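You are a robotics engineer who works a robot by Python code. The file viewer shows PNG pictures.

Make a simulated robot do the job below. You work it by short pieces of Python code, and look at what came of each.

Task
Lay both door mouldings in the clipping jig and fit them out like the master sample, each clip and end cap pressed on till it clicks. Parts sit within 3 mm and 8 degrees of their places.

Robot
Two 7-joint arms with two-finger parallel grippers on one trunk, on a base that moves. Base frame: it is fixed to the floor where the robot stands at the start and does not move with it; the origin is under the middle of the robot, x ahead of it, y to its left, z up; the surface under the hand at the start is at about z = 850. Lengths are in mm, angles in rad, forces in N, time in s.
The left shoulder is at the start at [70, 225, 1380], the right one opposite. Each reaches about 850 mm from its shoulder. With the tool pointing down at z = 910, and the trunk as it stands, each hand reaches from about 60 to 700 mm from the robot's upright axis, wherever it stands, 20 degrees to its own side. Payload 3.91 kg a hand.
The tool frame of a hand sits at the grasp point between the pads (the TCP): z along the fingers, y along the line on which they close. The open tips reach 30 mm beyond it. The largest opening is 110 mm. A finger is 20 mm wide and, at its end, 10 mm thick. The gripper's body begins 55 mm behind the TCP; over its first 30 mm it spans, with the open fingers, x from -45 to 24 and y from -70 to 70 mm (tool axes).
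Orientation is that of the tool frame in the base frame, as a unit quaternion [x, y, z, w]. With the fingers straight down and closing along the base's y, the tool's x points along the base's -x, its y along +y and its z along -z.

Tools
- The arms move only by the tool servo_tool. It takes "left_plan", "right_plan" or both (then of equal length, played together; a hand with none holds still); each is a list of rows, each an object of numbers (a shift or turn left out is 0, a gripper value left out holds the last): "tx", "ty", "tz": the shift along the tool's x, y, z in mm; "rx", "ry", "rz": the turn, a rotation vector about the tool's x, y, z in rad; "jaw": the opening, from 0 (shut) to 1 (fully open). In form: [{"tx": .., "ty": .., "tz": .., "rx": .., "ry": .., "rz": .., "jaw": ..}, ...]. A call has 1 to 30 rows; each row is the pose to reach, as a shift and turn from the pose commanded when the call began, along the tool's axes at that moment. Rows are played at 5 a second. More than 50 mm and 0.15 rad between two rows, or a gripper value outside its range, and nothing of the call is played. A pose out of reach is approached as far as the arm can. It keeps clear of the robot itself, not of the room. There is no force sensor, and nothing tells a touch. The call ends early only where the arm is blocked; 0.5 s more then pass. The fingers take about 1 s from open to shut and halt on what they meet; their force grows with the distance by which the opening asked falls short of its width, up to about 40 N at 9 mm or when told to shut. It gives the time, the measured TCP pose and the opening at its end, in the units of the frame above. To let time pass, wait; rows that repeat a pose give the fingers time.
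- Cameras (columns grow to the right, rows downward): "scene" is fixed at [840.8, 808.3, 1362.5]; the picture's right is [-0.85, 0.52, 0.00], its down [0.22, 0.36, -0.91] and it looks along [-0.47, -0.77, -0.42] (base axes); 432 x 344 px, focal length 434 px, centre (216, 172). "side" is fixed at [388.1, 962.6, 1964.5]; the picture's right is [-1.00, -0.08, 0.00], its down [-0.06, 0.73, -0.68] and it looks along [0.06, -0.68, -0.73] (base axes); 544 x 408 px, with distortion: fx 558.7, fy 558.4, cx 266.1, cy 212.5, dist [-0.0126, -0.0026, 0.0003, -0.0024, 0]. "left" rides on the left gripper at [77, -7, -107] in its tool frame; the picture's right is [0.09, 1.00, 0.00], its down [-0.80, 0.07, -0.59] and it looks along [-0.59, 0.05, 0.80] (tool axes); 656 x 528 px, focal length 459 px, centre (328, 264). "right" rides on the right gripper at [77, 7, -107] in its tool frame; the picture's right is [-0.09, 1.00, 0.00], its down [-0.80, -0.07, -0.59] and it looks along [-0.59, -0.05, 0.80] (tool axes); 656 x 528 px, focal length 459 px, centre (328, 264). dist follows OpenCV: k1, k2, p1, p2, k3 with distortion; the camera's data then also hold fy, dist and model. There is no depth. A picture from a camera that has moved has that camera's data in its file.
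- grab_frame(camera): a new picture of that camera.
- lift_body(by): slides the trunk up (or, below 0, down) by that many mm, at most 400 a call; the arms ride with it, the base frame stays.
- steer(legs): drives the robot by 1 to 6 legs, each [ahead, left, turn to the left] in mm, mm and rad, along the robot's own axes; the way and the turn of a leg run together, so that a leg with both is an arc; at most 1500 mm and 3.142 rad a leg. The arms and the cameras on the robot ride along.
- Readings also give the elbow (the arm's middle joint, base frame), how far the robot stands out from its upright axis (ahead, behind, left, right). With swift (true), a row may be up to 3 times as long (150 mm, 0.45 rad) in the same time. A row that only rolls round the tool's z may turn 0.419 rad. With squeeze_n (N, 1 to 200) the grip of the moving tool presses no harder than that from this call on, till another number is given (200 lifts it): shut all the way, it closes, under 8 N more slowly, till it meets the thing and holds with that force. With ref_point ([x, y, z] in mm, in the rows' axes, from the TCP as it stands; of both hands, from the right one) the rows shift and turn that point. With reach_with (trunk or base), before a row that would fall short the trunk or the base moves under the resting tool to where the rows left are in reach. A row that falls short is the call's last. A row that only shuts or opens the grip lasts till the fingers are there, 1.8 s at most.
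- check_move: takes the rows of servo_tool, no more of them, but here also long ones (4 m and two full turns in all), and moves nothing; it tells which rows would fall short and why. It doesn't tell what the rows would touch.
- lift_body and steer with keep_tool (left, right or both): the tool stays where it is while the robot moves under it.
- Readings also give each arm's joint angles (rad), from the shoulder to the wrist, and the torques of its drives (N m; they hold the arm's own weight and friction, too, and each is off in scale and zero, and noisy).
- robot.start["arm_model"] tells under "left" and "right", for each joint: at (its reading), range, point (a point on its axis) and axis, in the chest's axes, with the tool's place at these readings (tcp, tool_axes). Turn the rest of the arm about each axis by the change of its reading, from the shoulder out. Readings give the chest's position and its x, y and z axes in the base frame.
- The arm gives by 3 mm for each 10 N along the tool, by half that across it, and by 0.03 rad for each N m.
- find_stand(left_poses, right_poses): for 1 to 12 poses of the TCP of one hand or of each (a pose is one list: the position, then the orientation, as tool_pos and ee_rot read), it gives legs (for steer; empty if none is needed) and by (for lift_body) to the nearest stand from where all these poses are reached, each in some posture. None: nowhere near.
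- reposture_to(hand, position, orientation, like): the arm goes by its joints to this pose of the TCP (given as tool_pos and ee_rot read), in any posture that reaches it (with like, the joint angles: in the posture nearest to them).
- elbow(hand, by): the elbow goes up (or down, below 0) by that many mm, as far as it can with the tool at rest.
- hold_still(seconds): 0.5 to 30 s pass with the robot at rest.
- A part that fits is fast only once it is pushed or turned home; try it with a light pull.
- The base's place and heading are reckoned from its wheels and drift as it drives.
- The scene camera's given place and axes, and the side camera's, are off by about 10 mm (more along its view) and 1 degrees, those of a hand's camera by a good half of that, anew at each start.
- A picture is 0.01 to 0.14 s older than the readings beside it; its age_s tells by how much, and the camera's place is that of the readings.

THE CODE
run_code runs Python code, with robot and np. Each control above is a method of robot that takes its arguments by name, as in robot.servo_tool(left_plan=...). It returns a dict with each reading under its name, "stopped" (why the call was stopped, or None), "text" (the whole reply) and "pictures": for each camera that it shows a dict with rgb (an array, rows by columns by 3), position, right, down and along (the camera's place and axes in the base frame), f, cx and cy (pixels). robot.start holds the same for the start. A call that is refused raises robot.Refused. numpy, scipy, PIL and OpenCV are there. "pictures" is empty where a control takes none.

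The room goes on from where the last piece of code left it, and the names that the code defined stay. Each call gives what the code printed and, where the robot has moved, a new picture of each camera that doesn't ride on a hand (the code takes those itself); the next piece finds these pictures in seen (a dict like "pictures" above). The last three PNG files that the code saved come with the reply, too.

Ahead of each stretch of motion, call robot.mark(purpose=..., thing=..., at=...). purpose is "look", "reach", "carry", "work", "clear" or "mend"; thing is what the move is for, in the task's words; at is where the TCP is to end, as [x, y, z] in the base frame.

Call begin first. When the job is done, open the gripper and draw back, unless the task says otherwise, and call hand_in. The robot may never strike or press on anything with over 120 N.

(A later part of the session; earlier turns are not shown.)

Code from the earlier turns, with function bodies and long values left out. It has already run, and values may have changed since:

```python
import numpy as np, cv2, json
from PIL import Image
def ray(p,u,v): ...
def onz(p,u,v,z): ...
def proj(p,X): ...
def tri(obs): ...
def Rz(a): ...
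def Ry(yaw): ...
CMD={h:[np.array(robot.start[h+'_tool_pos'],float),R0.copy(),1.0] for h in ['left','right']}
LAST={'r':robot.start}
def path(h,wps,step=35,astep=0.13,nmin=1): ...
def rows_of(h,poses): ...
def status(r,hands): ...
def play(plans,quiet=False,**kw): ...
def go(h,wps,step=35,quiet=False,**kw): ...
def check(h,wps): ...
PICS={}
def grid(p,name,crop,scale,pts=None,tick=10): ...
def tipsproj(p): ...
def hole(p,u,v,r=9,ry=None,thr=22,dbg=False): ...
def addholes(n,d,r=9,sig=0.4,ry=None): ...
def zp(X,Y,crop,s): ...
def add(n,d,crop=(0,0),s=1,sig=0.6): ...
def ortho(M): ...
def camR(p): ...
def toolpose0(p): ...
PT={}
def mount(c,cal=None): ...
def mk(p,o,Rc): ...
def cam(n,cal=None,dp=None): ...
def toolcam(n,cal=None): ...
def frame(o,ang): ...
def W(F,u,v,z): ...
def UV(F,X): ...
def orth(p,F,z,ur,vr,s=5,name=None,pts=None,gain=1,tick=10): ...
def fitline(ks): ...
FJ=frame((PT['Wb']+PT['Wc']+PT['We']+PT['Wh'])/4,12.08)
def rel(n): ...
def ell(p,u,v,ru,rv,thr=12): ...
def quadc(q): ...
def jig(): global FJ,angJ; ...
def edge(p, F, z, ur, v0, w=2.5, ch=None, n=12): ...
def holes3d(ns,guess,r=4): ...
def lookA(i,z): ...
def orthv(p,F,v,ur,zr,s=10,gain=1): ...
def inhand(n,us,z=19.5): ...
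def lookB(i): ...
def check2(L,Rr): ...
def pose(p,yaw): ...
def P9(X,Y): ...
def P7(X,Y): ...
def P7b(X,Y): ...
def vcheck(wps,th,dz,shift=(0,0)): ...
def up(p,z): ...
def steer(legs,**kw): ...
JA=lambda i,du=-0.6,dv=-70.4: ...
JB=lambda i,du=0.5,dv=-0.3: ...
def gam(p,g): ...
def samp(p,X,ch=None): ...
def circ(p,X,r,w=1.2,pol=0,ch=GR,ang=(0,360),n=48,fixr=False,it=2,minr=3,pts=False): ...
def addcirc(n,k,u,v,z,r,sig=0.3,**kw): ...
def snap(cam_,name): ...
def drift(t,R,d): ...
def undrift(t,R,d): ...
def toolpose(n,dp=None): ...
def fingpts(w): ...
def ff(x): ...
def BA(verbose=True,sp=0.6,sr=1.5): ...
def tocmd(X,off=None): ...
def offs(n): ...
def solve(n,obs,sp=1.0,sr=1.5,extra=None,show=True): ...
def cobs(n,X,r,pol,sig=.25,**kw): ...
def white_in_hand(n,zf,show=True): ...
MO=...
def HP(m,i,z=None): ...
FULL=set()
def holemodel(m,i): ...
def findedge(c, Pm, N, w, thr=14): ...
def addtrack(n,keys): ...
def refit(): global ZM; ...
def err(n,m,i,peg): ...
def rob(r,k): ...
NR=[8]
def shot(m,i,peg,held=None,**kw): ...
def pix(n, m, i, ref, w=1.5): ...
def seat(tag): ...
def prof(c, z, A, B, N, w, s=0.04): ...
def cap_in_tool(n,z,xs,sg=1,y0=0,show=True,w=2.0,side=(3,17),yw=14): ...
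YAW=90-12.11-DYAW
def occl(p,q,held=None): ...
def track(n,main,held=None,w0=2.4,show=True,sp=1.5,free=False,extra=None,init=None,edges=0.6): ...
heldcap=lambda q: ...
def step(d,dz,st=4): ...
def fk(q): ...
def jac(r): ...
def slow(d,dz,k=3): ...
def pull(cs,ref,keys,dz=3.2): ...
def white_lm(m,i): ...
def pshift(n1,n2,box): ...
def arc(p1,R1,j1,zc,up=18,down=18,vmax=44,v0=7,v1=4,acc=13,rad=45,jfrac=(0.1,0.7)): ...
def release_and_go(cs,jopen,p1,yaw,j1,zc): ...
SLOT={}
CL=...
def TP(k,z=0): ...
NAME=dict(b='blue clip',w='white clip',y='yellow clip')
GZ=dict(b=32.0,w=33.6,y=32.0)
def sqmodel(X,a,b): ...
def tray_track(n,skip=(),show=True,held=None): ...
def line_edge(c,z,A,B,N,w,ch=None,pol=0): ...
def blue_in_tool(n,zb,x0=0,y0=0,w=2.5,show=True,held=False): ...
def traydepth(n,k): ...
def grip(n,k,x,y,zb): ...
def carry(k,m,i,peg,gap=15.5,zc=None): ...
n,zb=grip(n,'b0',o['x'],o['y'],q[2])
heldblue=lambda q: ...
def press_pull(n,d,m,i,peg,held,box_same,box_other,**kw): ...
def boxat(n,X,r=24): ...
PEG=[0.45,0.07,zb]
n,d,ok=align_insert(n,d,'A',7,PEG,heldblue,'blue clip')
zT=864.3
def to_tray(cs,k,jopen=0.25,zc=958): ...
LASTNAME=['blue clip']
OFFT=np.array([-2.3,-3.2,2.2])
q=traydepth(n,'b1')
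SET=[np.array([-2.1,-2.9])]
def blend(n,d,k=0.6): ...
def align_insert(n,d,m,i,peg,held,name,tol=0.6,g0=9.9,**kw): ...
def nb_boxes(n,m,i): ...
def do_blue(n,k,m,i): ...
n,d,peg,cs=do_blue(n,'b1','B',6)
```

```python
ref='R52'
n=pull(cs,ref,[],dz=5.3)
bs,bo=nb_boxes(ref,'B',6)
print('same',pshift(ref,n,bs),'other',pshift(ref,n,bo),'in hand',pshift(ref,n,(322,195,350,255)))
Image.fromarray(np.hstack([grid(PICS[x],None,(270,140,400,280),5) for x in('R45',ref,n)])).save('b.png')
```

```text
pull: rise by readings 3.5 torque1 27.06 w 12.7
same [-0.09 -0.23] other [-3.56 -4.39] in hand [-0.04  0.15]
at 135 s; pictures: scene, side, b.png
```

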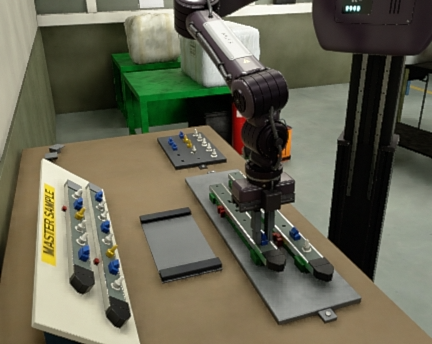

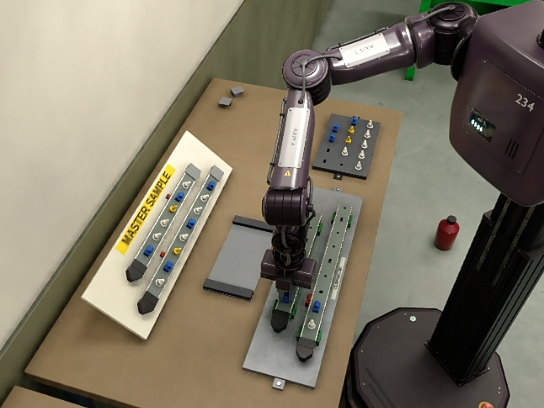

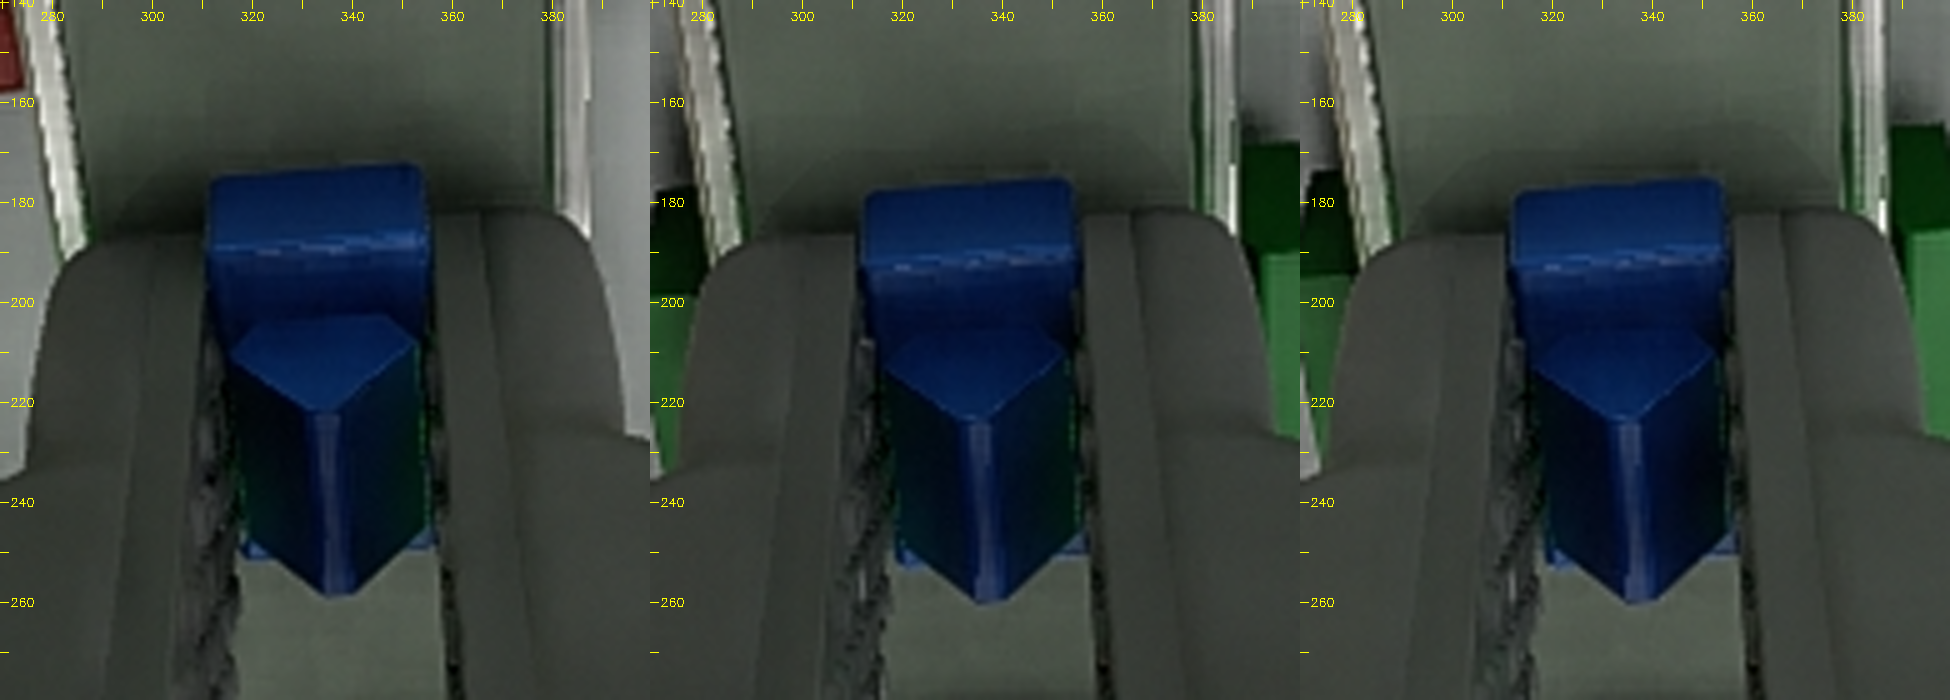

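```python
n=to_tray(cs+[0,0,1.5],'y0');seat('27');q=traydepth(n,'y0');print(q)
grid(PICS[n],'a.png',(0,0,656,400),2,proj(cam(n),np.array([TP(k) for k in CL])))
Fy=frame(TP('y0'),angJ)
Image.fromarray(np.vstack([np.hstack([orth(cam(k),Fy,zT+z,(-14,20),(-16,14),13,tick=2) for z in(0,7,22)]) for k in('R47',n)])).save('b.png')
```

```text
R55 None t 141.6 [-2.11 -4.07  2.99] [1.166, 2.187, -2.264, 1.943, -0.532, -0.089, 0.391]
R55 dp [-0.02 -0.08  0.35  0.11  0.05  0.15] sd z 0.48 {'w40': [0.1, 0.3], 'w41': [0.1, 0.3], 'w52': [-0.1, -0.4]}
A {0: [-0.7, 0.2, 0.0], 2: [-0.3, -0.0, -0.5], 5: [-0.3, 0.2, -0.6], 6: [0.2, 0.2, -0.1]}
B {0: [-0.9, -0.1, -0.3], 1: [0.1, 0.1, 0.2], 3: [-0.6, 0.1, -0.0], 4: [-0.1, 0.1, 0.0], 5: [-0.1, 0.3, -0.1]}
[-0.88  0.01 57.14]
at 142 s; pictures: scene, side, a.png, b.png
```

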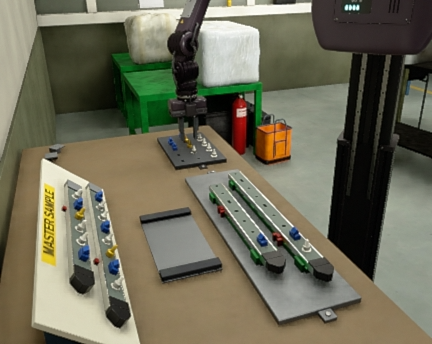

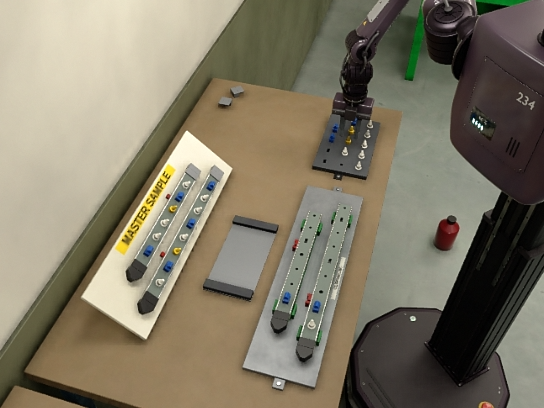

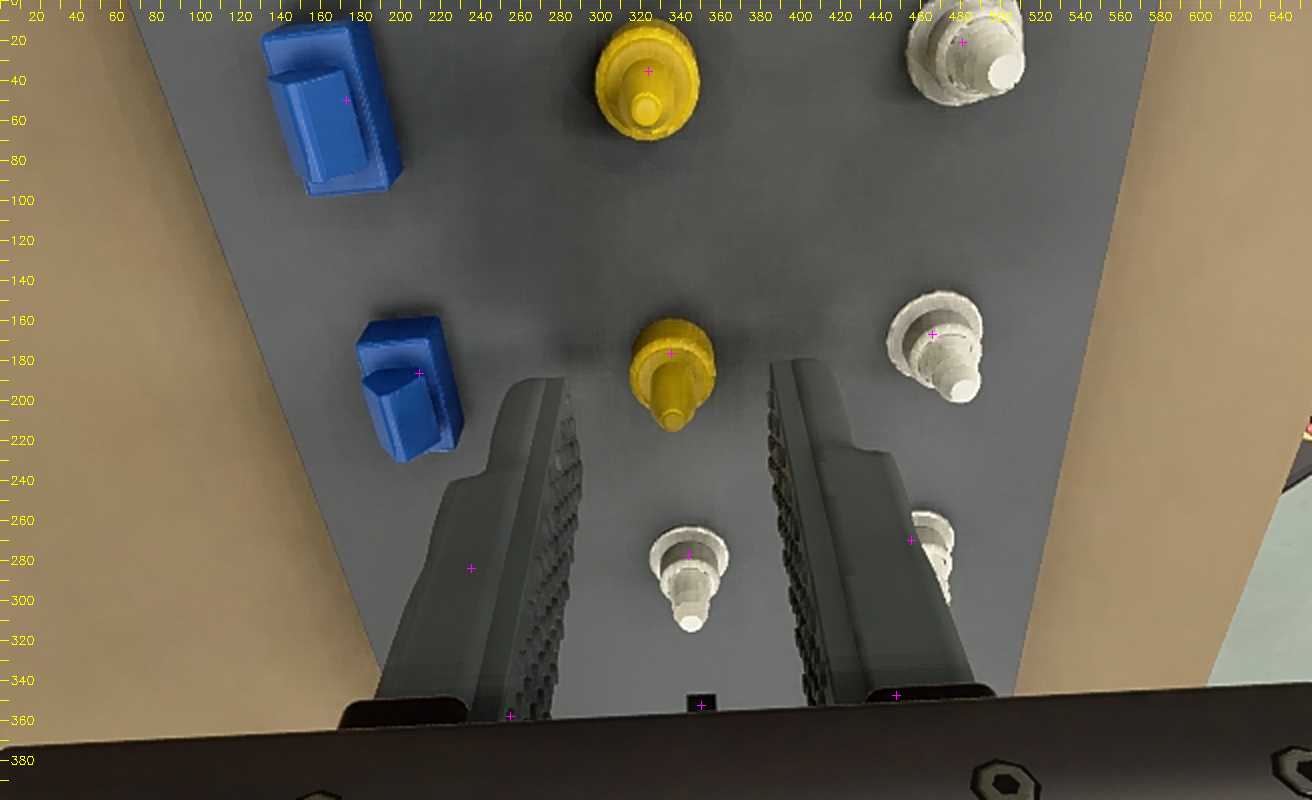

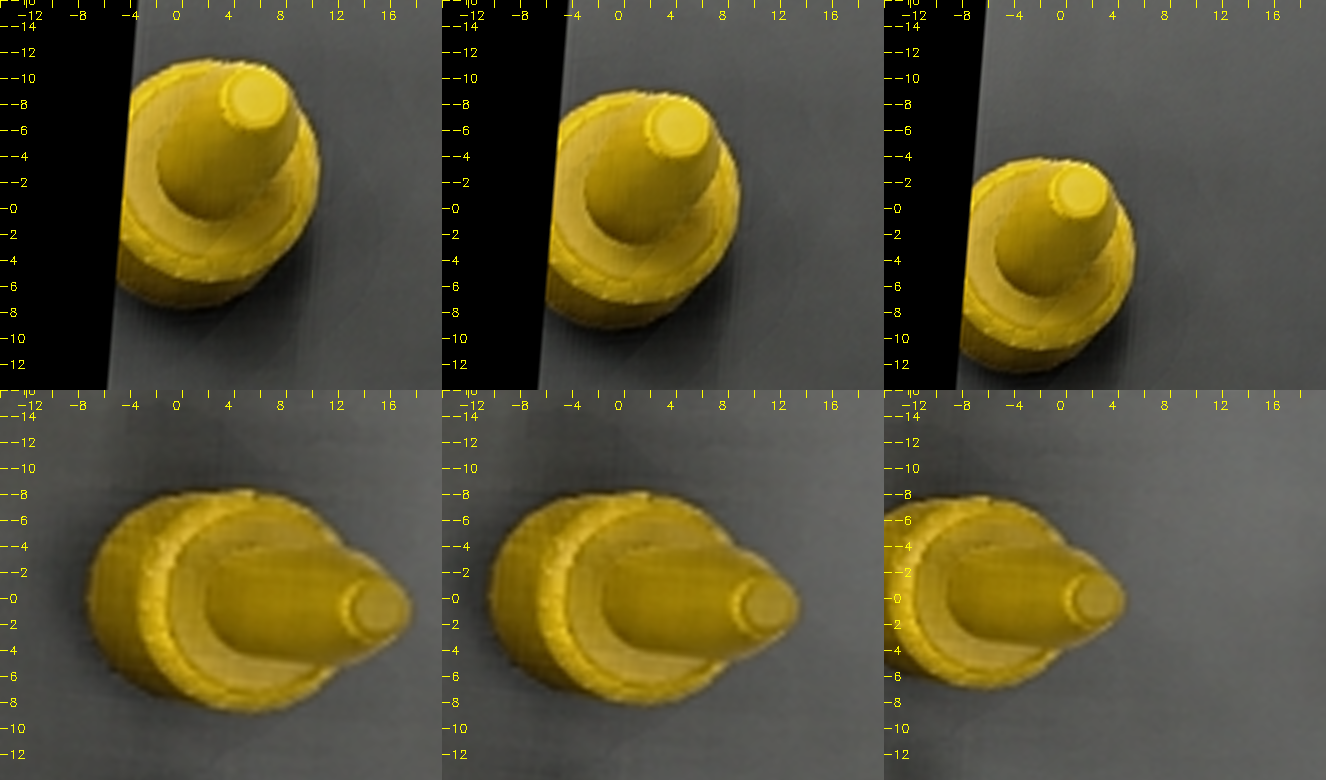

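```python
ob=[]
for k,uv in(('R47',(1.4,-1.3)),(n,(2.4,0.3))):
    c=cam(k);o=circ(c,W(Fy,*uv,zT+22),2.3,w=.7,ch=None);ob.append((c,*proj(c,o['c'])));print(o)
X,res=tri(ob);print(UV(Fy,X)-[0,0,zT],res)
c=cam(n);o=circ(c,TP('y1',9.3),8,w=1.5,ch=np.array([.5,.5,-1]),pol=-1,ang=(-20,170));print(UV(frame(TP('y1'),angJ),o['c']),o)
o=circ(c,TP('y1',26),2.3,w=1.0,ch=None);print(UV(frame(TP('y1'),angJ),o['c']),o)
YL=np.array([.5,.5,-1])
def yellow_in_tool(n,zb,x0=0,y0=0,w=2.0,show=True):
    c=toolcam(n);b=circ(c,[x0,y0,zb-0.4],7.8,w=w,ch=YL,pol=-1,ang=(-55,55),n=28,fixr=True,minr=1)
    t=circ(c,[b['c'][0],b['c'][1],zb-26],2.3,w=0.8,ch=YL,pol=-1,ang=(120,240),n=20,fixr=True,minr=1)
    o=dict(x=b['c'][0],y=b['c'][1],xt=t['c'][0] if t else np.nan,yt=t['c'][1] if t else np.nan,nb=b['n'])
    if show: print(n,'zb %.2f'%zb,{k:round(float(v),2) for k,v in o.items()})
    return o
t,R=toolpose(n);print('axis in tool',R.T@(X-t),q)
o=yellow_in_tool(n,q[2],q[0],q[1])
```

```text
{'c': array([ 239.51, -356.32,  886.3 ]), 'r': 2.201, 'med': 0.077, 'n': 42}
{'c': array([ 241.28, -355.44,  886.3 ]), 'r': 2.271, 'med': 0.061, 'n': 33}
[ 0.04 -0.04 25.84] [array([-0.3, -0.3]), array([0.2, 0.2])]
[  0.14   0.06 873.6 ] {'c': array([ 230.36, -406.3 ,  873.6 ]), 'r': 7.993, 'med': 0.044, 'n': 48}
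[ -0.02  -0.   890.3 ] {'c': array([ 230.26, -406.45,  890.3 ]), 'r': 2.129, 'med': 0.043, 'n': 44}
axis in tool [-0.93  0.21 31.3 ] [-0.88  0.01 57.14]
R55 zb 57.14 {'x': -1.24, 'y': 0.1, 'xt': -0.54, 'yt': 0.17, 'nb': 28.0}
at 142 s; pictures: none, as the robot has not moved
```

```python
def white_in_tool(n,zb,x0=0,y0=0,w=2.0,show=True):
    c=toolcam(n);b=circ(c,[x0,y0,zb-1.65],8.95,w=w,pol=0,ch=None,ang=(-35,35),n=24,fixr=True) if w<1.2 else circ(c,[x0,y0,zb-1.65],8.95,w=w,pol=-1,ang=(-75,75),n=30,fixr=True)
    t=circ(c,[b['c'][0],b['c'][1] if w>=1.2 else 0,zb-23.1],2.2,w=0.9,pol=0,ch=None,minr=1)
    o=dict(x=b['c'][0],y=b['c'][1],xt=t['c'][0] if t else np.nan,yt=t['c'][1] if t else np.nan,rt=t['r'] if t else 0,nb=b['n'])
    if show: print(n,'zb %.2f'%zb,{k:round(float(v),2) for k,v in o.items()})
    return o
def measure(k,n,zb,x0,y0,held,show=True):
    if k[0]=='b':
        o=blue_in_tool(n,zb,x0-.35,y0,w=1.6 if held else 2.5,held=held,show=show);assert abs(o['xridge']-o['x'])<.8,o
        return (o['x']+o['xridge'])/2+.35,o['y']
    if k[0]=='y':
        o=yellow_in_tool(n,zb,x0,y0,w=1.6 if held else 2.4,show=show);assert abs(o['xt']-o['x']-.7)<.8,o
        return (o['x']+o['xt'])/2,(o['y']+o['yt'])/2
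    o=white_in_tool(n,zb,x0,y0,w=1.19 if held else 2.4,show=show);assert abs(o['xt']-o['x']+.2)<.9,o
    return (o['x']+o['xt'])/2-(.25 if held else 0),(o['y']+o['yt'])/2
def grip(n,k,x,y,zb):
    t,R=toolpose(n);dd=R@np.array([x,y,0]);dd[2]=0
    h=zb-GZ[k[0]]+0.6*(2.7-offs(n)[0][2]);g=CMD['right'][0]+dd+[0,0,-h]
    r=go('right',[(g+[0,0,h*.62],None,0.23 if k[0]!='y' else .25,50),(g+[0,0,h*.22],None,None,50),(g+[0,0,h*.05],None,None,50),(g,None,None,50),(g,None,0.0)],quiet=True)
    NR[0]+=1;n2='R%d'%NR[0];p=snap('right',n2);tray_track(n2,skip=(k,));zb2=traydepth(n2,k)[2]
    print(n2,'w',p['w'],'zb %.2f'%zb2,r['stopped']);return n2,zb2
def press_pull(n,d,m,i,peg,held,box_same,box_other,**kw):
    c=CMD['right'][0].copy();oz=offs(n)[0][2];gap=-d[2]
    zs=c[2]+oz-min(max(gap,0),1.5)      # the hand's height with the part home
    go('right',[(np.r_[c[:2],zs-2.6-7.8],None,None,2.8)],quiet=True)
    n,d=shot(m,i,peg,held=held,show=False,**kw);print('pressed: torque1',LAST['r']['right_joint torques'][0]);ref=n
    zs=CMD['right'][0][2]+offs(n)[0][2];cs=np.r_[c[:2],zs-2.6]
    n=pull(cs,ref,[],dz=3.5)
    a,b,h=pshift(ref,n,box_same),pshift(ref,n,box_other),pshift(ref,n,(322,195,350,250))
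    fast=np.abs(a-h).max()<0.6 and np.linalg.norm(b)>1.8
    print('pull shifts px: same moulding',a,'other',b,'clip in hand',h,'FAST' if fast else 'UNSURE')
    return cs,ref,n,fast
HELD=dict(b=heldblue,y=lambda q:(q[...,1]>180)&(q[...,0]>305)&(q[...,0]<368),w=lambda q:(q[...,1]>178)&(q[...,0]>308)&(q[...,0]<364))
WID=dict(b=(11.5,14),y=(12.5,16),w=(9.8,13))
def do_clip(n,k,m,i):
    q=traydepth(n,k);x,y=measure(k,n,q[2],q[0],q[1],False)
    assert np.hypot(x-q[0],y-q[1])<1.5
    n,zb=grip(n,k,x,y,q[2]);assert WID[k[0]][0]<PICS[n]['w']<WID[k[0]][1]
    q=traydepth(n,k);x,y=measure(k,n,zb,q[0],0,True)
    peg=[x,0.08,zb];held=HELD[k[0]];ST.update(peg=peg,n=n)
    carry(k,m,i,peg)
    n,d=shot(m,i,peg,held=held,free=True);x2,y2=measure(k,n,zb,x,0,True);ST.update(n=n,d=d)
    assert abs(x2-x)<.5
    peg[0]=(x+x2)/2;d=err(n,m,i,peg)
    n,d,ok=align_insert(n,d,m,i,peg,held,NAME[k[0]]);print('in:',ok);ST.update(n=n,d=d)
    if not ok: return False
    cs,ref,n,fast=press_pull(n,d,m,i,peg,held,*nb_boxes(n,m,i));FULL.add((m,i));ST.update(cs=cs,ref=ref,n=n)
    Image.fromarray(np.hstack([grid(PICS[x],None,(60,0,600,330),1.3) for x in(ref,n)])).save('b.png')
    return fast
ST={}
fast=do_clip(n,'y0','A',6)
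```

```text
R55 zb 57.14 {'x': -1.23, 'y': 0.1, 'xt': -0.54, 'yt': 0.17, 'nb': 28.0}
R56 dp [ 0.27 -0.88  0.07  0.07 -0.02 -0.02] sd z 0.36 {'w30': [-0.0, 0.1], 'w41': [-0.1, -0.1], 'w42': [-0.0, 0.3], 'w53': [0.0, -0.2]}
R56 w 14.6 zb 31.11 None
R56 zb 31.11 {'x': -0.17, 'y': 0.18, 'xt': 0.62, 'yt': 0.53, 'nb': 23.0}
carried None t 148.3 w 14.6 [1.316, 0.461, -1.85, 1.635, -1.185, -0.251, 1.937]
R57 dp [ 0.    1.42 -0.55  0.12  0.28 -2.55] sh [-0.39  0.18] sd [0.07 0.07 0.15] | A5 n32 -0.01 0.00 | A6 n9 -0.04 -0.01 | A+ m0.06 s0.09 | A- m-0.27 s0.06 | B4 n32 -0.02 0.01 | B5 n32 0.04 -0.01
R57 move needed u -0.48 v -0.44 | flange gap 15.01 off [-2.26 -1.92  1.91] [ 2.99  3.42 -2.84]
R57 zb 31.11 {'x': -0.05, 'y': 0.2, 'xt': 0.54, 'yt': 0.45, 'nb': 15.0}
R57 move needed u -0.47 v -0.44 | flange gap 15.01 off [-2.26 -1.92  1.91] [ 2.99  3.42 -2.84]
R58 move needed u 0.28 v 0.35 | flange gap 10.84 off [-2.56 -2.68  2.86] [ 2.7   2.3  -2.94]
R59 dp [ 0.14 -0.49 -0.03 -0.63 -0.04 -2.75] sh [-0.   -0.01] sd [0.05 0.04 0.11] | A5 n32 -0.01 0.03 | A+ m0.06 s0.12 | A- m-0.24 s0.21 | B4 n32 -0.07 -0.00 | B5 n32 0.06 -0.02
R59 move needed u 0.05 v 0.11 | flange gap 0.35 off [-2.45 -2.61  2.9 ] [ 0.95  6.59 -3.29]
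torque1 22.32
in: True
R60 move needed u 0.00 v 0.08 | flange gap 0.27 off [-2.56 -2.54 10.67] [-0.17  1.82 -5.16]
pressed: torque1 13.63
pull: rise by readings 2.6 torque1 23.96 w 14.6
pull shifts px: same moulding [-0.01 -0.02] other [ 1.69 -2.27] clip in hand [-0.07 -0.01] FAST
at 153 s; pictures: scene, side, b.png
```

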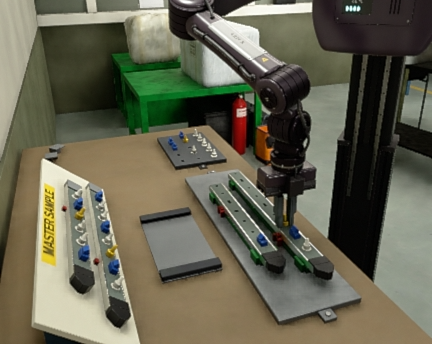

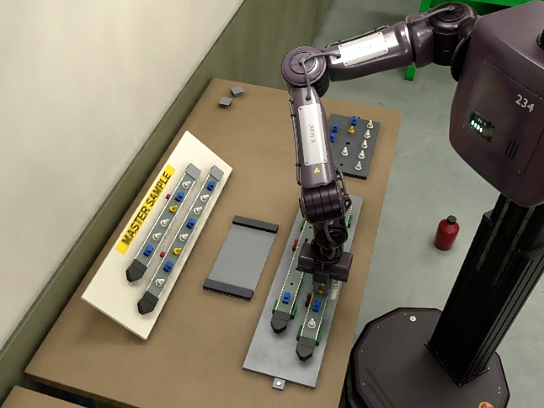

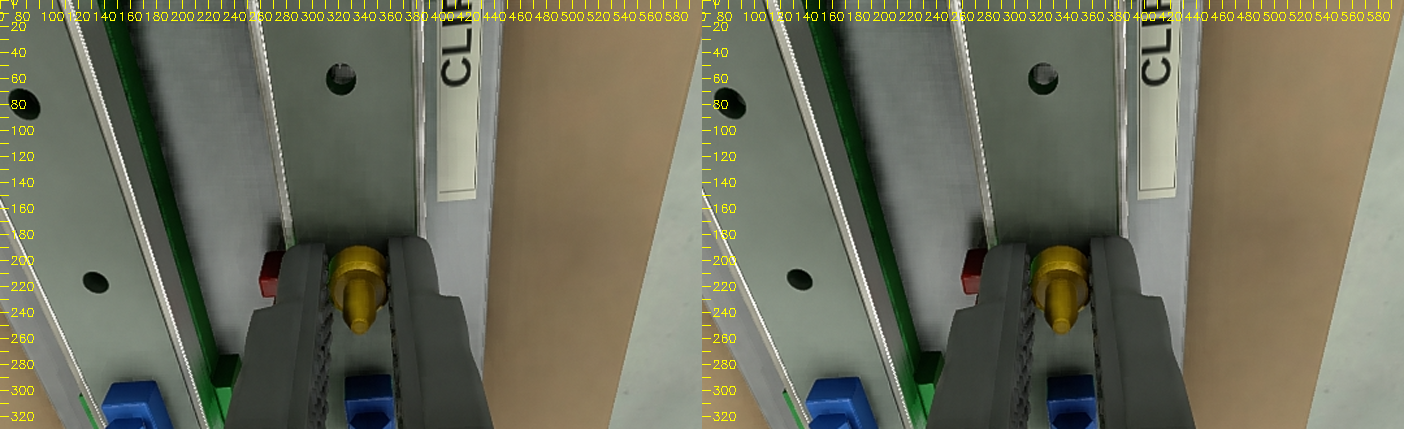

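```python
def cycle(k,m,i,jopen=0.25):
    n=to_tray(ST['cs'],k,jopen);ST['n']=n
    grid(PICS[n],'a.png',(0,0,656,400),1.2,proj(cam(n),np.array([TP(x) for x in CL])))
    seat(str(NR[0]))
    return do_clip(n,k,m,i)
assert fast
fast=cycle('w1','B',5,0.27)
```

```text
R62 None t 158.3 [-1.28 -2.54  3.59] [1.19, 2.14, -2.239, 2.046, -0.578, -0.195, 0.504]
R62 dp [-0.08 -0.27 -0.17  0.14  0.07 -1.15] sd z 0.26 {'b1h0.20': [-0.1, -0.1], 'y0h0.11': [0.3, -0.0], 'w32': [-0.0, 0.1], 'w33': [-0.1, 0.4], 'w44': [-0.4, -0.3]}
A {0: [-0.2, 0.5, -0.7], 2: [-0.2, 0.7, -0.6], 3: [-0.1, 0.6, -0.0], 5: [0.2, 0.7, -0.3]}
B {0: [-0.4, -0.3, -0.3], 1: [0.6, -0.1, 0.2], 3: [-0.2, -0.1, -0.0], 4: [0.3, -0.1, -0.0], 5: [0.3, 0.1, -0.1]}
R62 zb 58.42 {'x': 0.88, 'y': 0.68, 'xt': 0.72, 'yt': 0.7, 'rt': 2.23, 'nb': 26.0}
R63 dp [-0.45  0.32 -1.07  0.28  0.27 -1.22] sd z 0.19 {'b1h0.10': [0.2, -0.2], 'y0h0.11': [0.2, -0.1], 'w22': [0.0, 0.3], 'w33': [-0.2, 0.1], 'w34': [-0.2, 0.3], 'w45': [-0.5, -0.1]}
R63 w 11.2 zb 33.14 None
R63 zb 33.14 {'x': -0.75, 'y': 0.5, 'xt': -1.01, 'yt': 0.59, 'rt': 2.16, 'nb': 19.0}
carried None t 165.0 w 11.2 [1.318, 0.546, -1.812, 1.51, -1.182, -0.188, 1.735]
R64 dp [-0.18  0.84  0.04  0.02  0.05 -0.52] sh [0.15 0.27] sd [0.05 0.12 0.48] | A5 n32 0.01 -0.00 | B4 n32 -0.01 -0.01 | B+ m-0.02 s0.05 | B- m-0.09 s0.33
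R64 move needed u 0.51 v -0.60 | flange gap 15.91 off [-2.23 -2.85  2.81] [ 0.79  5.8  -3.04]
R64 zb 33.14 {'x': -0.57, 'y': 0.22, 'xt': -1.07, 'yt': 0.57, 'rt': 2.22, 'nb': 20.0}
R64 move needed u 0.54 v -0.60 | flange gap 15.91 off [-2.23 -2.85  2.81] [ 0.79  5.8  -3.04]
R65 move needed u 0.35 v -0.61 | flange gap 9.58 off [-1.7  -3.27  2.49] [-0.12  6.22 -2.19]
R66 move needed u -0.87 v -0.07 | flange gap 10.03 off [-1.48 -2.41  2.94] [ 0.93  6.69 -2.56]
R67 move needed u 0.51 v -0.52 | flange gap 9.15 off [-1.11 -3.1   2.19] [ 0.85  6.81 -2.95]
R68 move needed u -0.02 v 0.09 | flange gap 9.88 off [-1.28 -2.97  2.93] [-0.19  5.24 -2.76]
not aligned
in: False
at 168 s; pictures: scene, side, a.png
```

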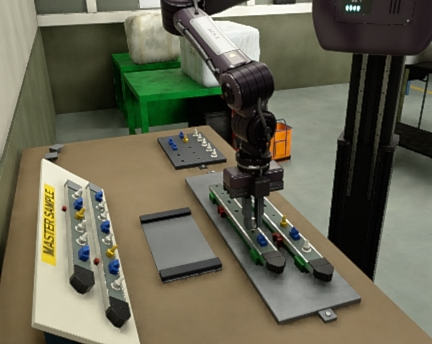

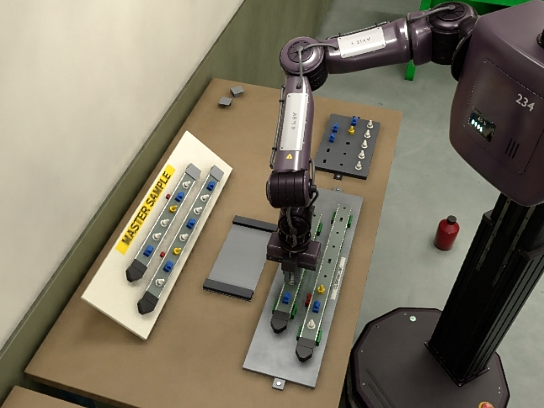

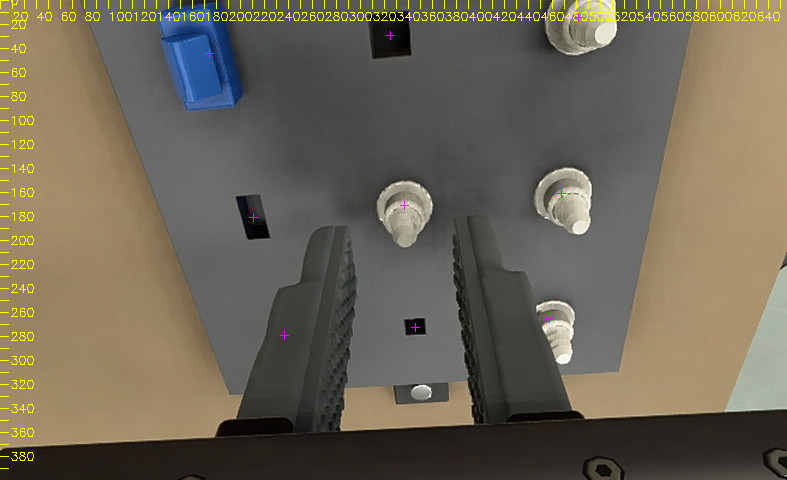

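```python
import inspect
def align_insert(n,d,m,i,peg,held,name,tol=0.7,g0=9.9,**kw):
    for k in range(6):
        e=np.hypot(d[0],d[1]);gap=-d[2]
        if gap<g0+1.3 and e<tol: break
        if k==5:
            print('not aligned');return n,d,False
        dz=-max(gap-g0,0)
        slow(blend(n,d) if k==0 else d*0.7,dz,4 if dz<-3 else 2)
        n,d=shot(m,i,peg,held=held,show=False,**kw)
    SET[0]=0.6*SET[0]+0.4*offs(n)[0][:2]
    robot.mark(purpose='work',thing=name,at=(toolpose(n)[0]+d).tolist())
    c=CMD['right'][0]+np.array([d[0],d[1],0])*0.8
    go('right',[(c+[0,0,-1.2],None,None),(c+[0,0,d[2]+0.3],None,None,2.9)],quiet=True)
    n,d=shot(m,i,peg,held=held,**kw);print('torque1',LAST['r']['right_joint torques'][0])
    return n,d,-d[2]<2.6
n,d,peg=ST['n'],ST['d'],ST['peg']
n,d,ok=align_insert(n,d,'B',5,peg,HELD['w'],'white clip');print(ok);ST.update(n=n,d=d)
if ok:
    cs,ref,n,fast=press_pull(n,d,'B',5,peg,HELD['w'],*nb_boxes(n,'B',5));FULL.add(('B',5));ST.update(cs=cs,ref=ref,n=n)
    Image.fromarray(np.hstack([grid(PICS[x],None,(60,0,600,330),1.3) for x in(ref,n)])).save('b.png')
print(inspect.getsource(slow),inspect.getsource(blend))
```

```text
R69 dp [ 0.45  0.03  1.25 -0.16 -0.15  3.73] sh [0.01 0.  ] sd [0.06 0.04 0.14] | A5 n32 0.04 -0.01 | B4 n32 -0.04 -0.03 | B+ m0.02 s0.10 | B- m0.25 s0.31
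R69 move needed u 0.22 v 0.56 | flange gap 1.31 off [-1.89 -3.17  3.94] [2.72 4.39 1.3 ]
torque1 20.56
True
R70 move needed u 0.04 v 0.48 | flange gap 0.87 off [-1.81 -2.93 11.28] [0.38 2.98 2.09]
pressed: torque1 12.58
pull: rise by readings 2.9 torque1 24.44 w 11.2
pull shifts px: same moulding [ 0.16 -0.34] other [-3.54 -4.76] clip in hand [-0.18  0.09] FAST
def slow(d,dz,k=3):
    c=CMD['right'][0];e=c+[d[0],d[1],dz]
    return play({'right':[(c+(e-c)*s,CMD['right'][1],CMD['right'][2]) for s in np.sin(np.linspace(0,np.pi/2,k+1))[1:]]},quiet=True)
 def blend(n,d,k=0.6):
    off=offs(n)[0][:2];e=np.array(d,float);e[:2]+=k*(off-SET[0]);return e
at 171 s; pictures: scene, side, b.png
```

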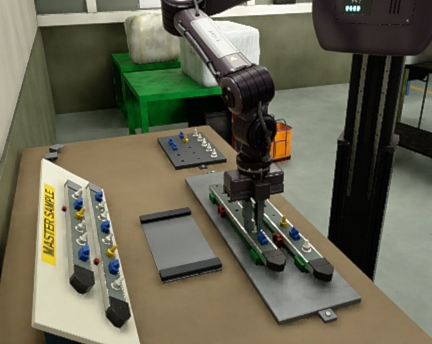

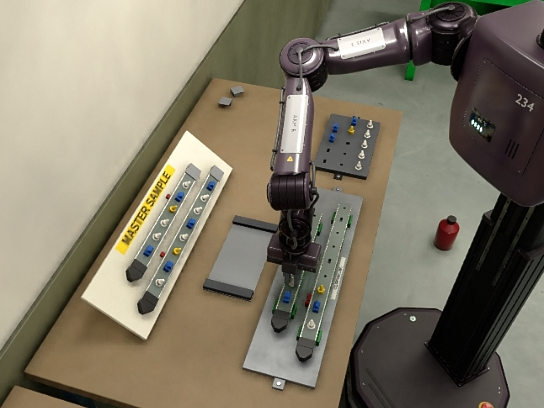

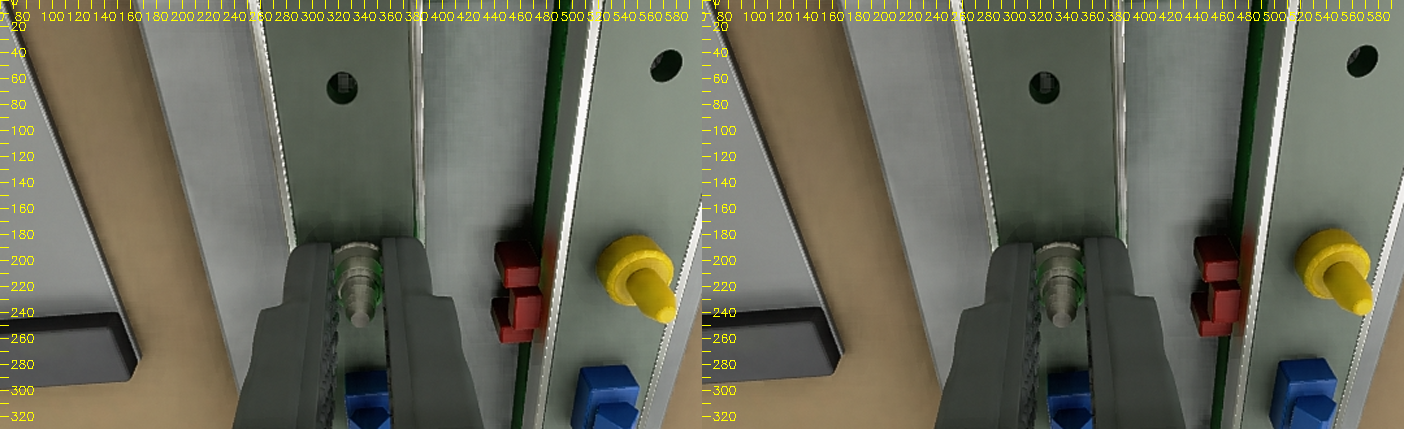

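```python
fast=cycle('w2','A',5,0.25);print(fast)
```

```text
R72 None t 177.1 [-2.61 -3.17  1.92] [1.031, 2.037, -2.264, 2.217, -0.405, -0.363, 0.621]
R72 dp [-0.56 -0.2   0.15 -0.01 -0.01 -0.92] sd z 0.32 {'b0h0.10': [-0.0, -0.1], 'w0h0.11': [-0.0, 0.1], 'w1h0.22': [-0.0, -0.0], 'w33': [0.2, -0.0]}
A {0: [-0.3, 0.4, -0.7], 2: [-0.3, 0.4, -0.5], 5: [0.0, 0.4, -0.4]}
B {0: [-0.5, -0.5, 0.1], 1: [-0.4, -0.4, -0.3], 3: [-0.4, -0.5, -0.0], 4: [-0.0, -0.4, 0.1]}
R72 zb 57.07 {'x': -0.01, 'y': -0.96, 'xt': -0.13, 'yt': -0.89, 'rt': 2.25, 'nb': 29.0}
R73 dp [-0.4  -0.62 -0.36 -0.26  0.28 -0.49] sd z 0.24 {'b0h0.10': [0.0, -0.1], 'w0h0.11': [-0.1, 0.1], 'w1h0.12': [-0.1, -0.1], 'w33': [0.0, 0.1], 'w34': [0.1, 0.3], 'bt5': [0.5, -0.6]}
R73 w 11.2 zb 33.08 None
R73 zb 33.08 {'x': 1.29, 'y': 0.38, 'xt': 1.07, 'yt': 0.13, 'rt': 2.14, 'nb': 22.0}
carried None t 183.3 w 11.2 [1.246, 0.611, -1.785, 1.78, -1.229, -0.344, 1.922]
R74 dp [-1.07 -0.33 -0.11 -0.1  -0.13 -3.49] sh [-0.59 -1.06] sd [0.07 0.07 0.14] | A4 n32 0.00 0.02 | A5 n10 -0.01 -0.02 | A+ m0.10 s0.09 | A- m-0.20 s0.05 | B3 n32 0.01 0.06 | B4 n32 -0.01 -0.00
R74 move needed u 0.46 v -2.51 | flange gap 15.80 off [-0.55 -3.08  2.69] [-3.26 -0.18 -5.56]
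R74 zb 33.08 {'x': 1.44, 'y': 0.2, 'xt': 1.17, 'yt': 0.09, 'rt': 2.17, 'nb': 21.0}
R74 move needed u 0.52 v -2.51 | flange gap 15.80 off [-0.55 -3.08  2.69] [-3.26 -0.18 -5.56]
R75 move needed u 0.33 v 0.46 | flange gap 9.61 off [-1.9  -3.13  2.4 ] [-4.28 -1.77 -5.87]
R76 dp [ 0.48 -0.03 -0.7   1.86 -0.39  2.46] sh [-0.01  0.01] sd [0.05 0.05 0.12] | A4 n31 0.02 -0.01 | A+ m0.24 s0.07 | A- m-0.19 s0.18 | B3 n32 0.11 0.13 | B4 n30 -0.16 -0.00
R76 move needed u -0.26 v 0.32 | flange gap -0.06 off [-2.03 -2.8   2.05] [-3.25 -0.97 -1.1 ]
torque1 19.33
in: True
R77 move needed u -0.08 v 0.16 | flange gap -0.48 off [-2.   -2.96  9.98] [-4.8  -3.38 -0.92]
pressed: torque1 9.6
pull: rise by readings 1.0 torque1 20.75 w 11.2
pull shifts px: same moulding [-0.14  0.06] other [-0.06  0.14] clip in hand [-0.02  0.03] UNSURE
False
at 187 s; pictures: scene, side, a.png, b.png
```

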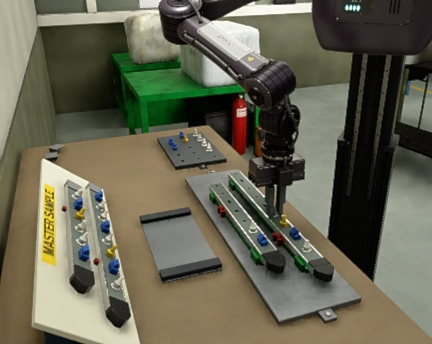

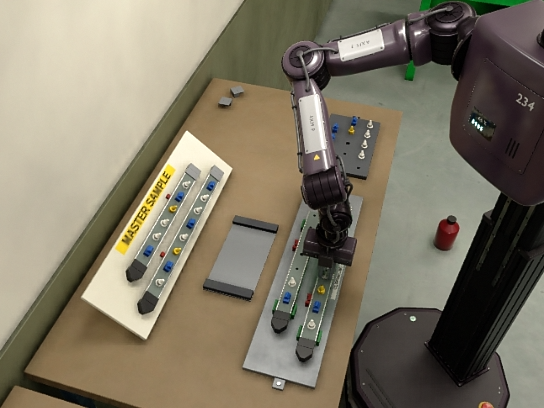

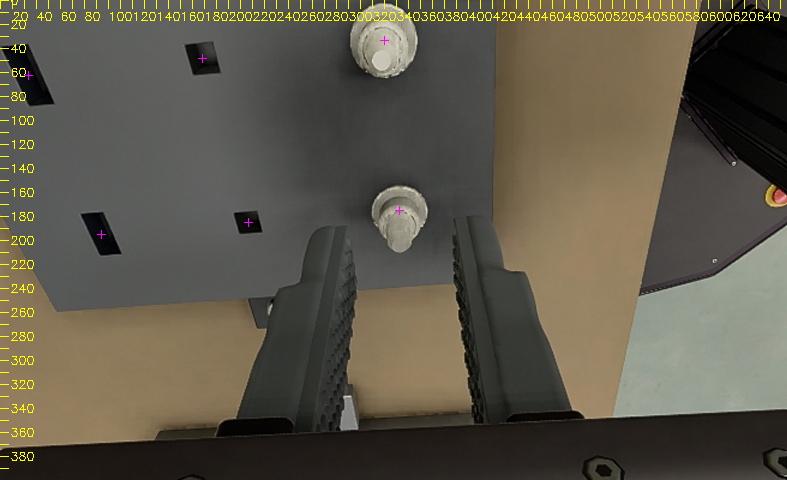

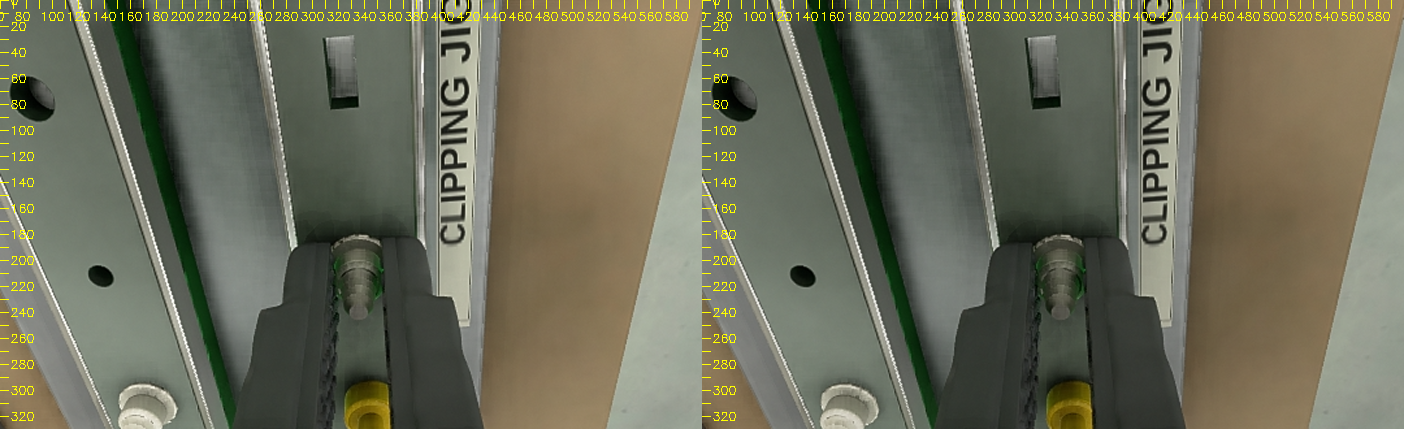

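```python
def verdict(ref,n,m,i):
    bs,bo=nb_boxes(ref,m,i)
    a,b,h=pshift(ref,n,bs),pshift(ref,n,bo),pshift(ref,n,(322,195,350,250))
    fast=np.abs(a-h).max()<0.7 and np.linalg.norm(b)>1.8
    print('pull shifts px: same moulding',a,'other',b,'clip in hand',h,'FAST' if fast else 'UNSURE');return fast,a,b,h
cs,ref=ST['cs'],ST['ref']
n=pull(cs,ref,[],dz=6.0);verdict(ref,n,'A',5);ST['n']=n
print(offs(n))
```

```text
pull: rise by readings 3.7 torque1 21.76 w 11.2
pull shifts px: same moulding [-0.32 -0.02] other [ 1.5  -2.87] clip in hand [-0.03  0.08] FAST
(array([-2.55, -2.42,  0.99]), array([-6.96, -3.34, -3.6 ]))
at 187 s; pictures: scene, side
```

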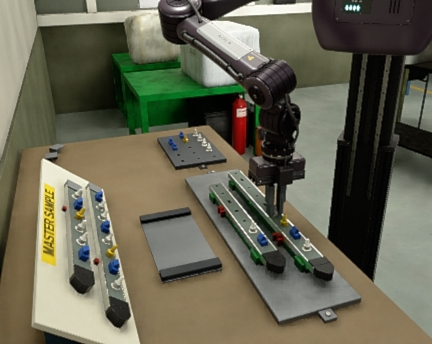

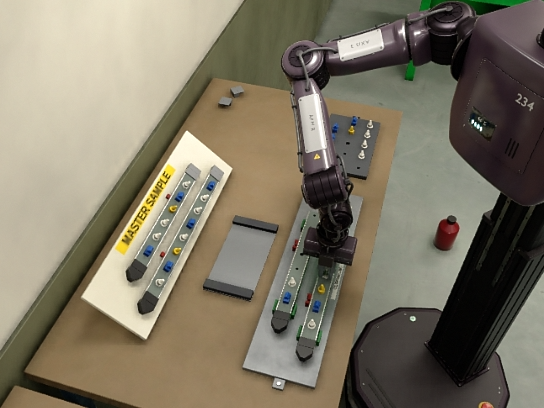

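```python
def press_pull(n,d,m,i,peg,held,box_same,box_other,**kw):
    c=CMD['right'][0].copy();oz=offs(n)[0][2];gap=-d[2]
    zs=c[2]+oz-min(max(gap,0),1.5)      # the hand's height with the part home
    go('right',[(np.r_[c[:2],zs-2.6-7.8],None,None,2.8)],quiet=True)
    n,d=shot(m,i,peg,held=held,show=False,**kw);print('pressed: torque1',LAST['r']['right_joint torques'][0]);ref=n
    zs=CMD['right'][0][2]+offs(n)[0][2];cs=np.r_[c[:2],zs-2.6]
    for dz in ((5.2,7.0) if m=='A' else (4.0,6.0)):
        n=pull(cs,ref,[],dz=dz)
        a,b,h=pshift(ref,n,box_same),pshift(ref,n,box_other),pshift(ref,n,(322,195,350,250))
        fast=np.abs(a-h).max()<0.7 and np.linalg.norm(b)>1.8
        print('pull shifts px: same moulding',a,'other',b,'clip in hand',h,'FAST' if fast else 'UNSURE')
        if np.linalg.norm(b)>1.8: break
    return cs,ref,n,fast
fast=cycle('w3','B',4,0.25);print(fast)
```

```text
R80 None t 193.5 [-2.23 -2.21  2.09] [0.993, 2.129, -2.278, 2.15, -0.361, -0.251, 0.501]
R80 dp [-0.4  -0.32  0.18  0.2  -0.11 -0.07] sd z 0.28 {'b0h0.20': [-0.1, 0.2], 'b1h0.11': [0.0, -0.1], 'w1h0.22': [-0.0, 0.1], 'y0h0.13': [0.1, -0.0], 'w44': [-0.2, -0.2]}
A {0: [-0.6, -0.1, -1.0], 2: [-0.1, -0.4, -0.4]}
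B {0: [0.3, 0.5, 0.2], 1: [0.2, 0.6, -0.3], 3: [0.2, 0.5, 0.1], 4: [0.6, 0.7, 0.1]}
R80 zb 57.26 {'x': 0.68, 'y': -0.57, 'xt': 0.57, 'yt': -0.49, 'rt': 2.23, 'nb': 29.0}
R81 dp [-0.74 -0.21  0.09  0.34 -0.17 -0.96] sd z 0.23 {'b0h0.20': [-0.0, 0.2], 'b1h0.11': [-0.0, -0.1], 'w1h0.12': [-0.1, 0.0], 'y0h0.13': [0.2, -0.1], 'w44': [-0.1, -0.2], 'w45': [-0.1, 0.2]}
R81 w 11.5 zb 32.92 None
R81 zb 32.92 {'x': -0.16, 'y': 0.47, 'xt': -0.51, 'yt': 0.01, 'rt': 2.21, 'nb': 22.0}
carried None t 200.1 w 11.5 [1.196, 0.703, -1.669, 1.656, -1.25, -0.314, 1.698]
R82 dp [-0.61 -0.96 -0.19 -0.04 -0.13 -1.74] sh [ 0.12 -0.79] sd [0.1  0.09 0.35] | A4 n32 0.00 -0.02 | B3 n32 -0.02 -0.00 | B+ m0.10 s0.05 | B- m0.00 s0.31
R82 move needed u 1.37 v 0.03 | flange gap 15.23 off [-3.23 -3.44  2.14] [-2.76 -0.25 -4.27]
R82 zb 32.92 {'x': -0.06, 'y': 0.2, 'xt': -0.45, 'yt': 0.07, 'rt': 2.18, 'nb': 22.0}
R82 move needed u 1.40 v 0.03 | flange gap 15.23 off [-3.23 -3.44  2.14] [-2.76 -0.25 -4.27]
R83 move needed u 0.19 v -0.02 | flange gap 8.86 off [-2.41 -3.36  1.1 ] [-2.41  0.21 -4.54]
R84 dp [ 0.25 -0.09  0.27  0.03  0.33 -7.18] sh [-0. -0.] sd [0.06 0.05 0.14] | A4 n32 -0.05 -0.00 | B3 n32 0.02 0.01 | B+ m0.04 s0.13 | B- m0.04 s0.33
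R84 move needed u -0.22 v 0.08 | flange gap 2.43 off [-2.47 -3.01  3.23] [-4.86 -0.39 -9.38]
torque1 20.94
in: True
R85 move needed u -0.02 v -0.27 | flange gap 0.28 off [-2.24 -3.32  9.75] [ -3.6   -2.72 -11.18]
pressed: torque1 12.95
pull: rise by readings 2.6 torque1 22.78 w 11.5
pull shifts px: same moulding [-0.1 -0.1] other [-1.17 -3.65] clip in hand [0.02 0.1 ] FAST
True
at 204 s; pictures: scene, side, a.png, b.png
```

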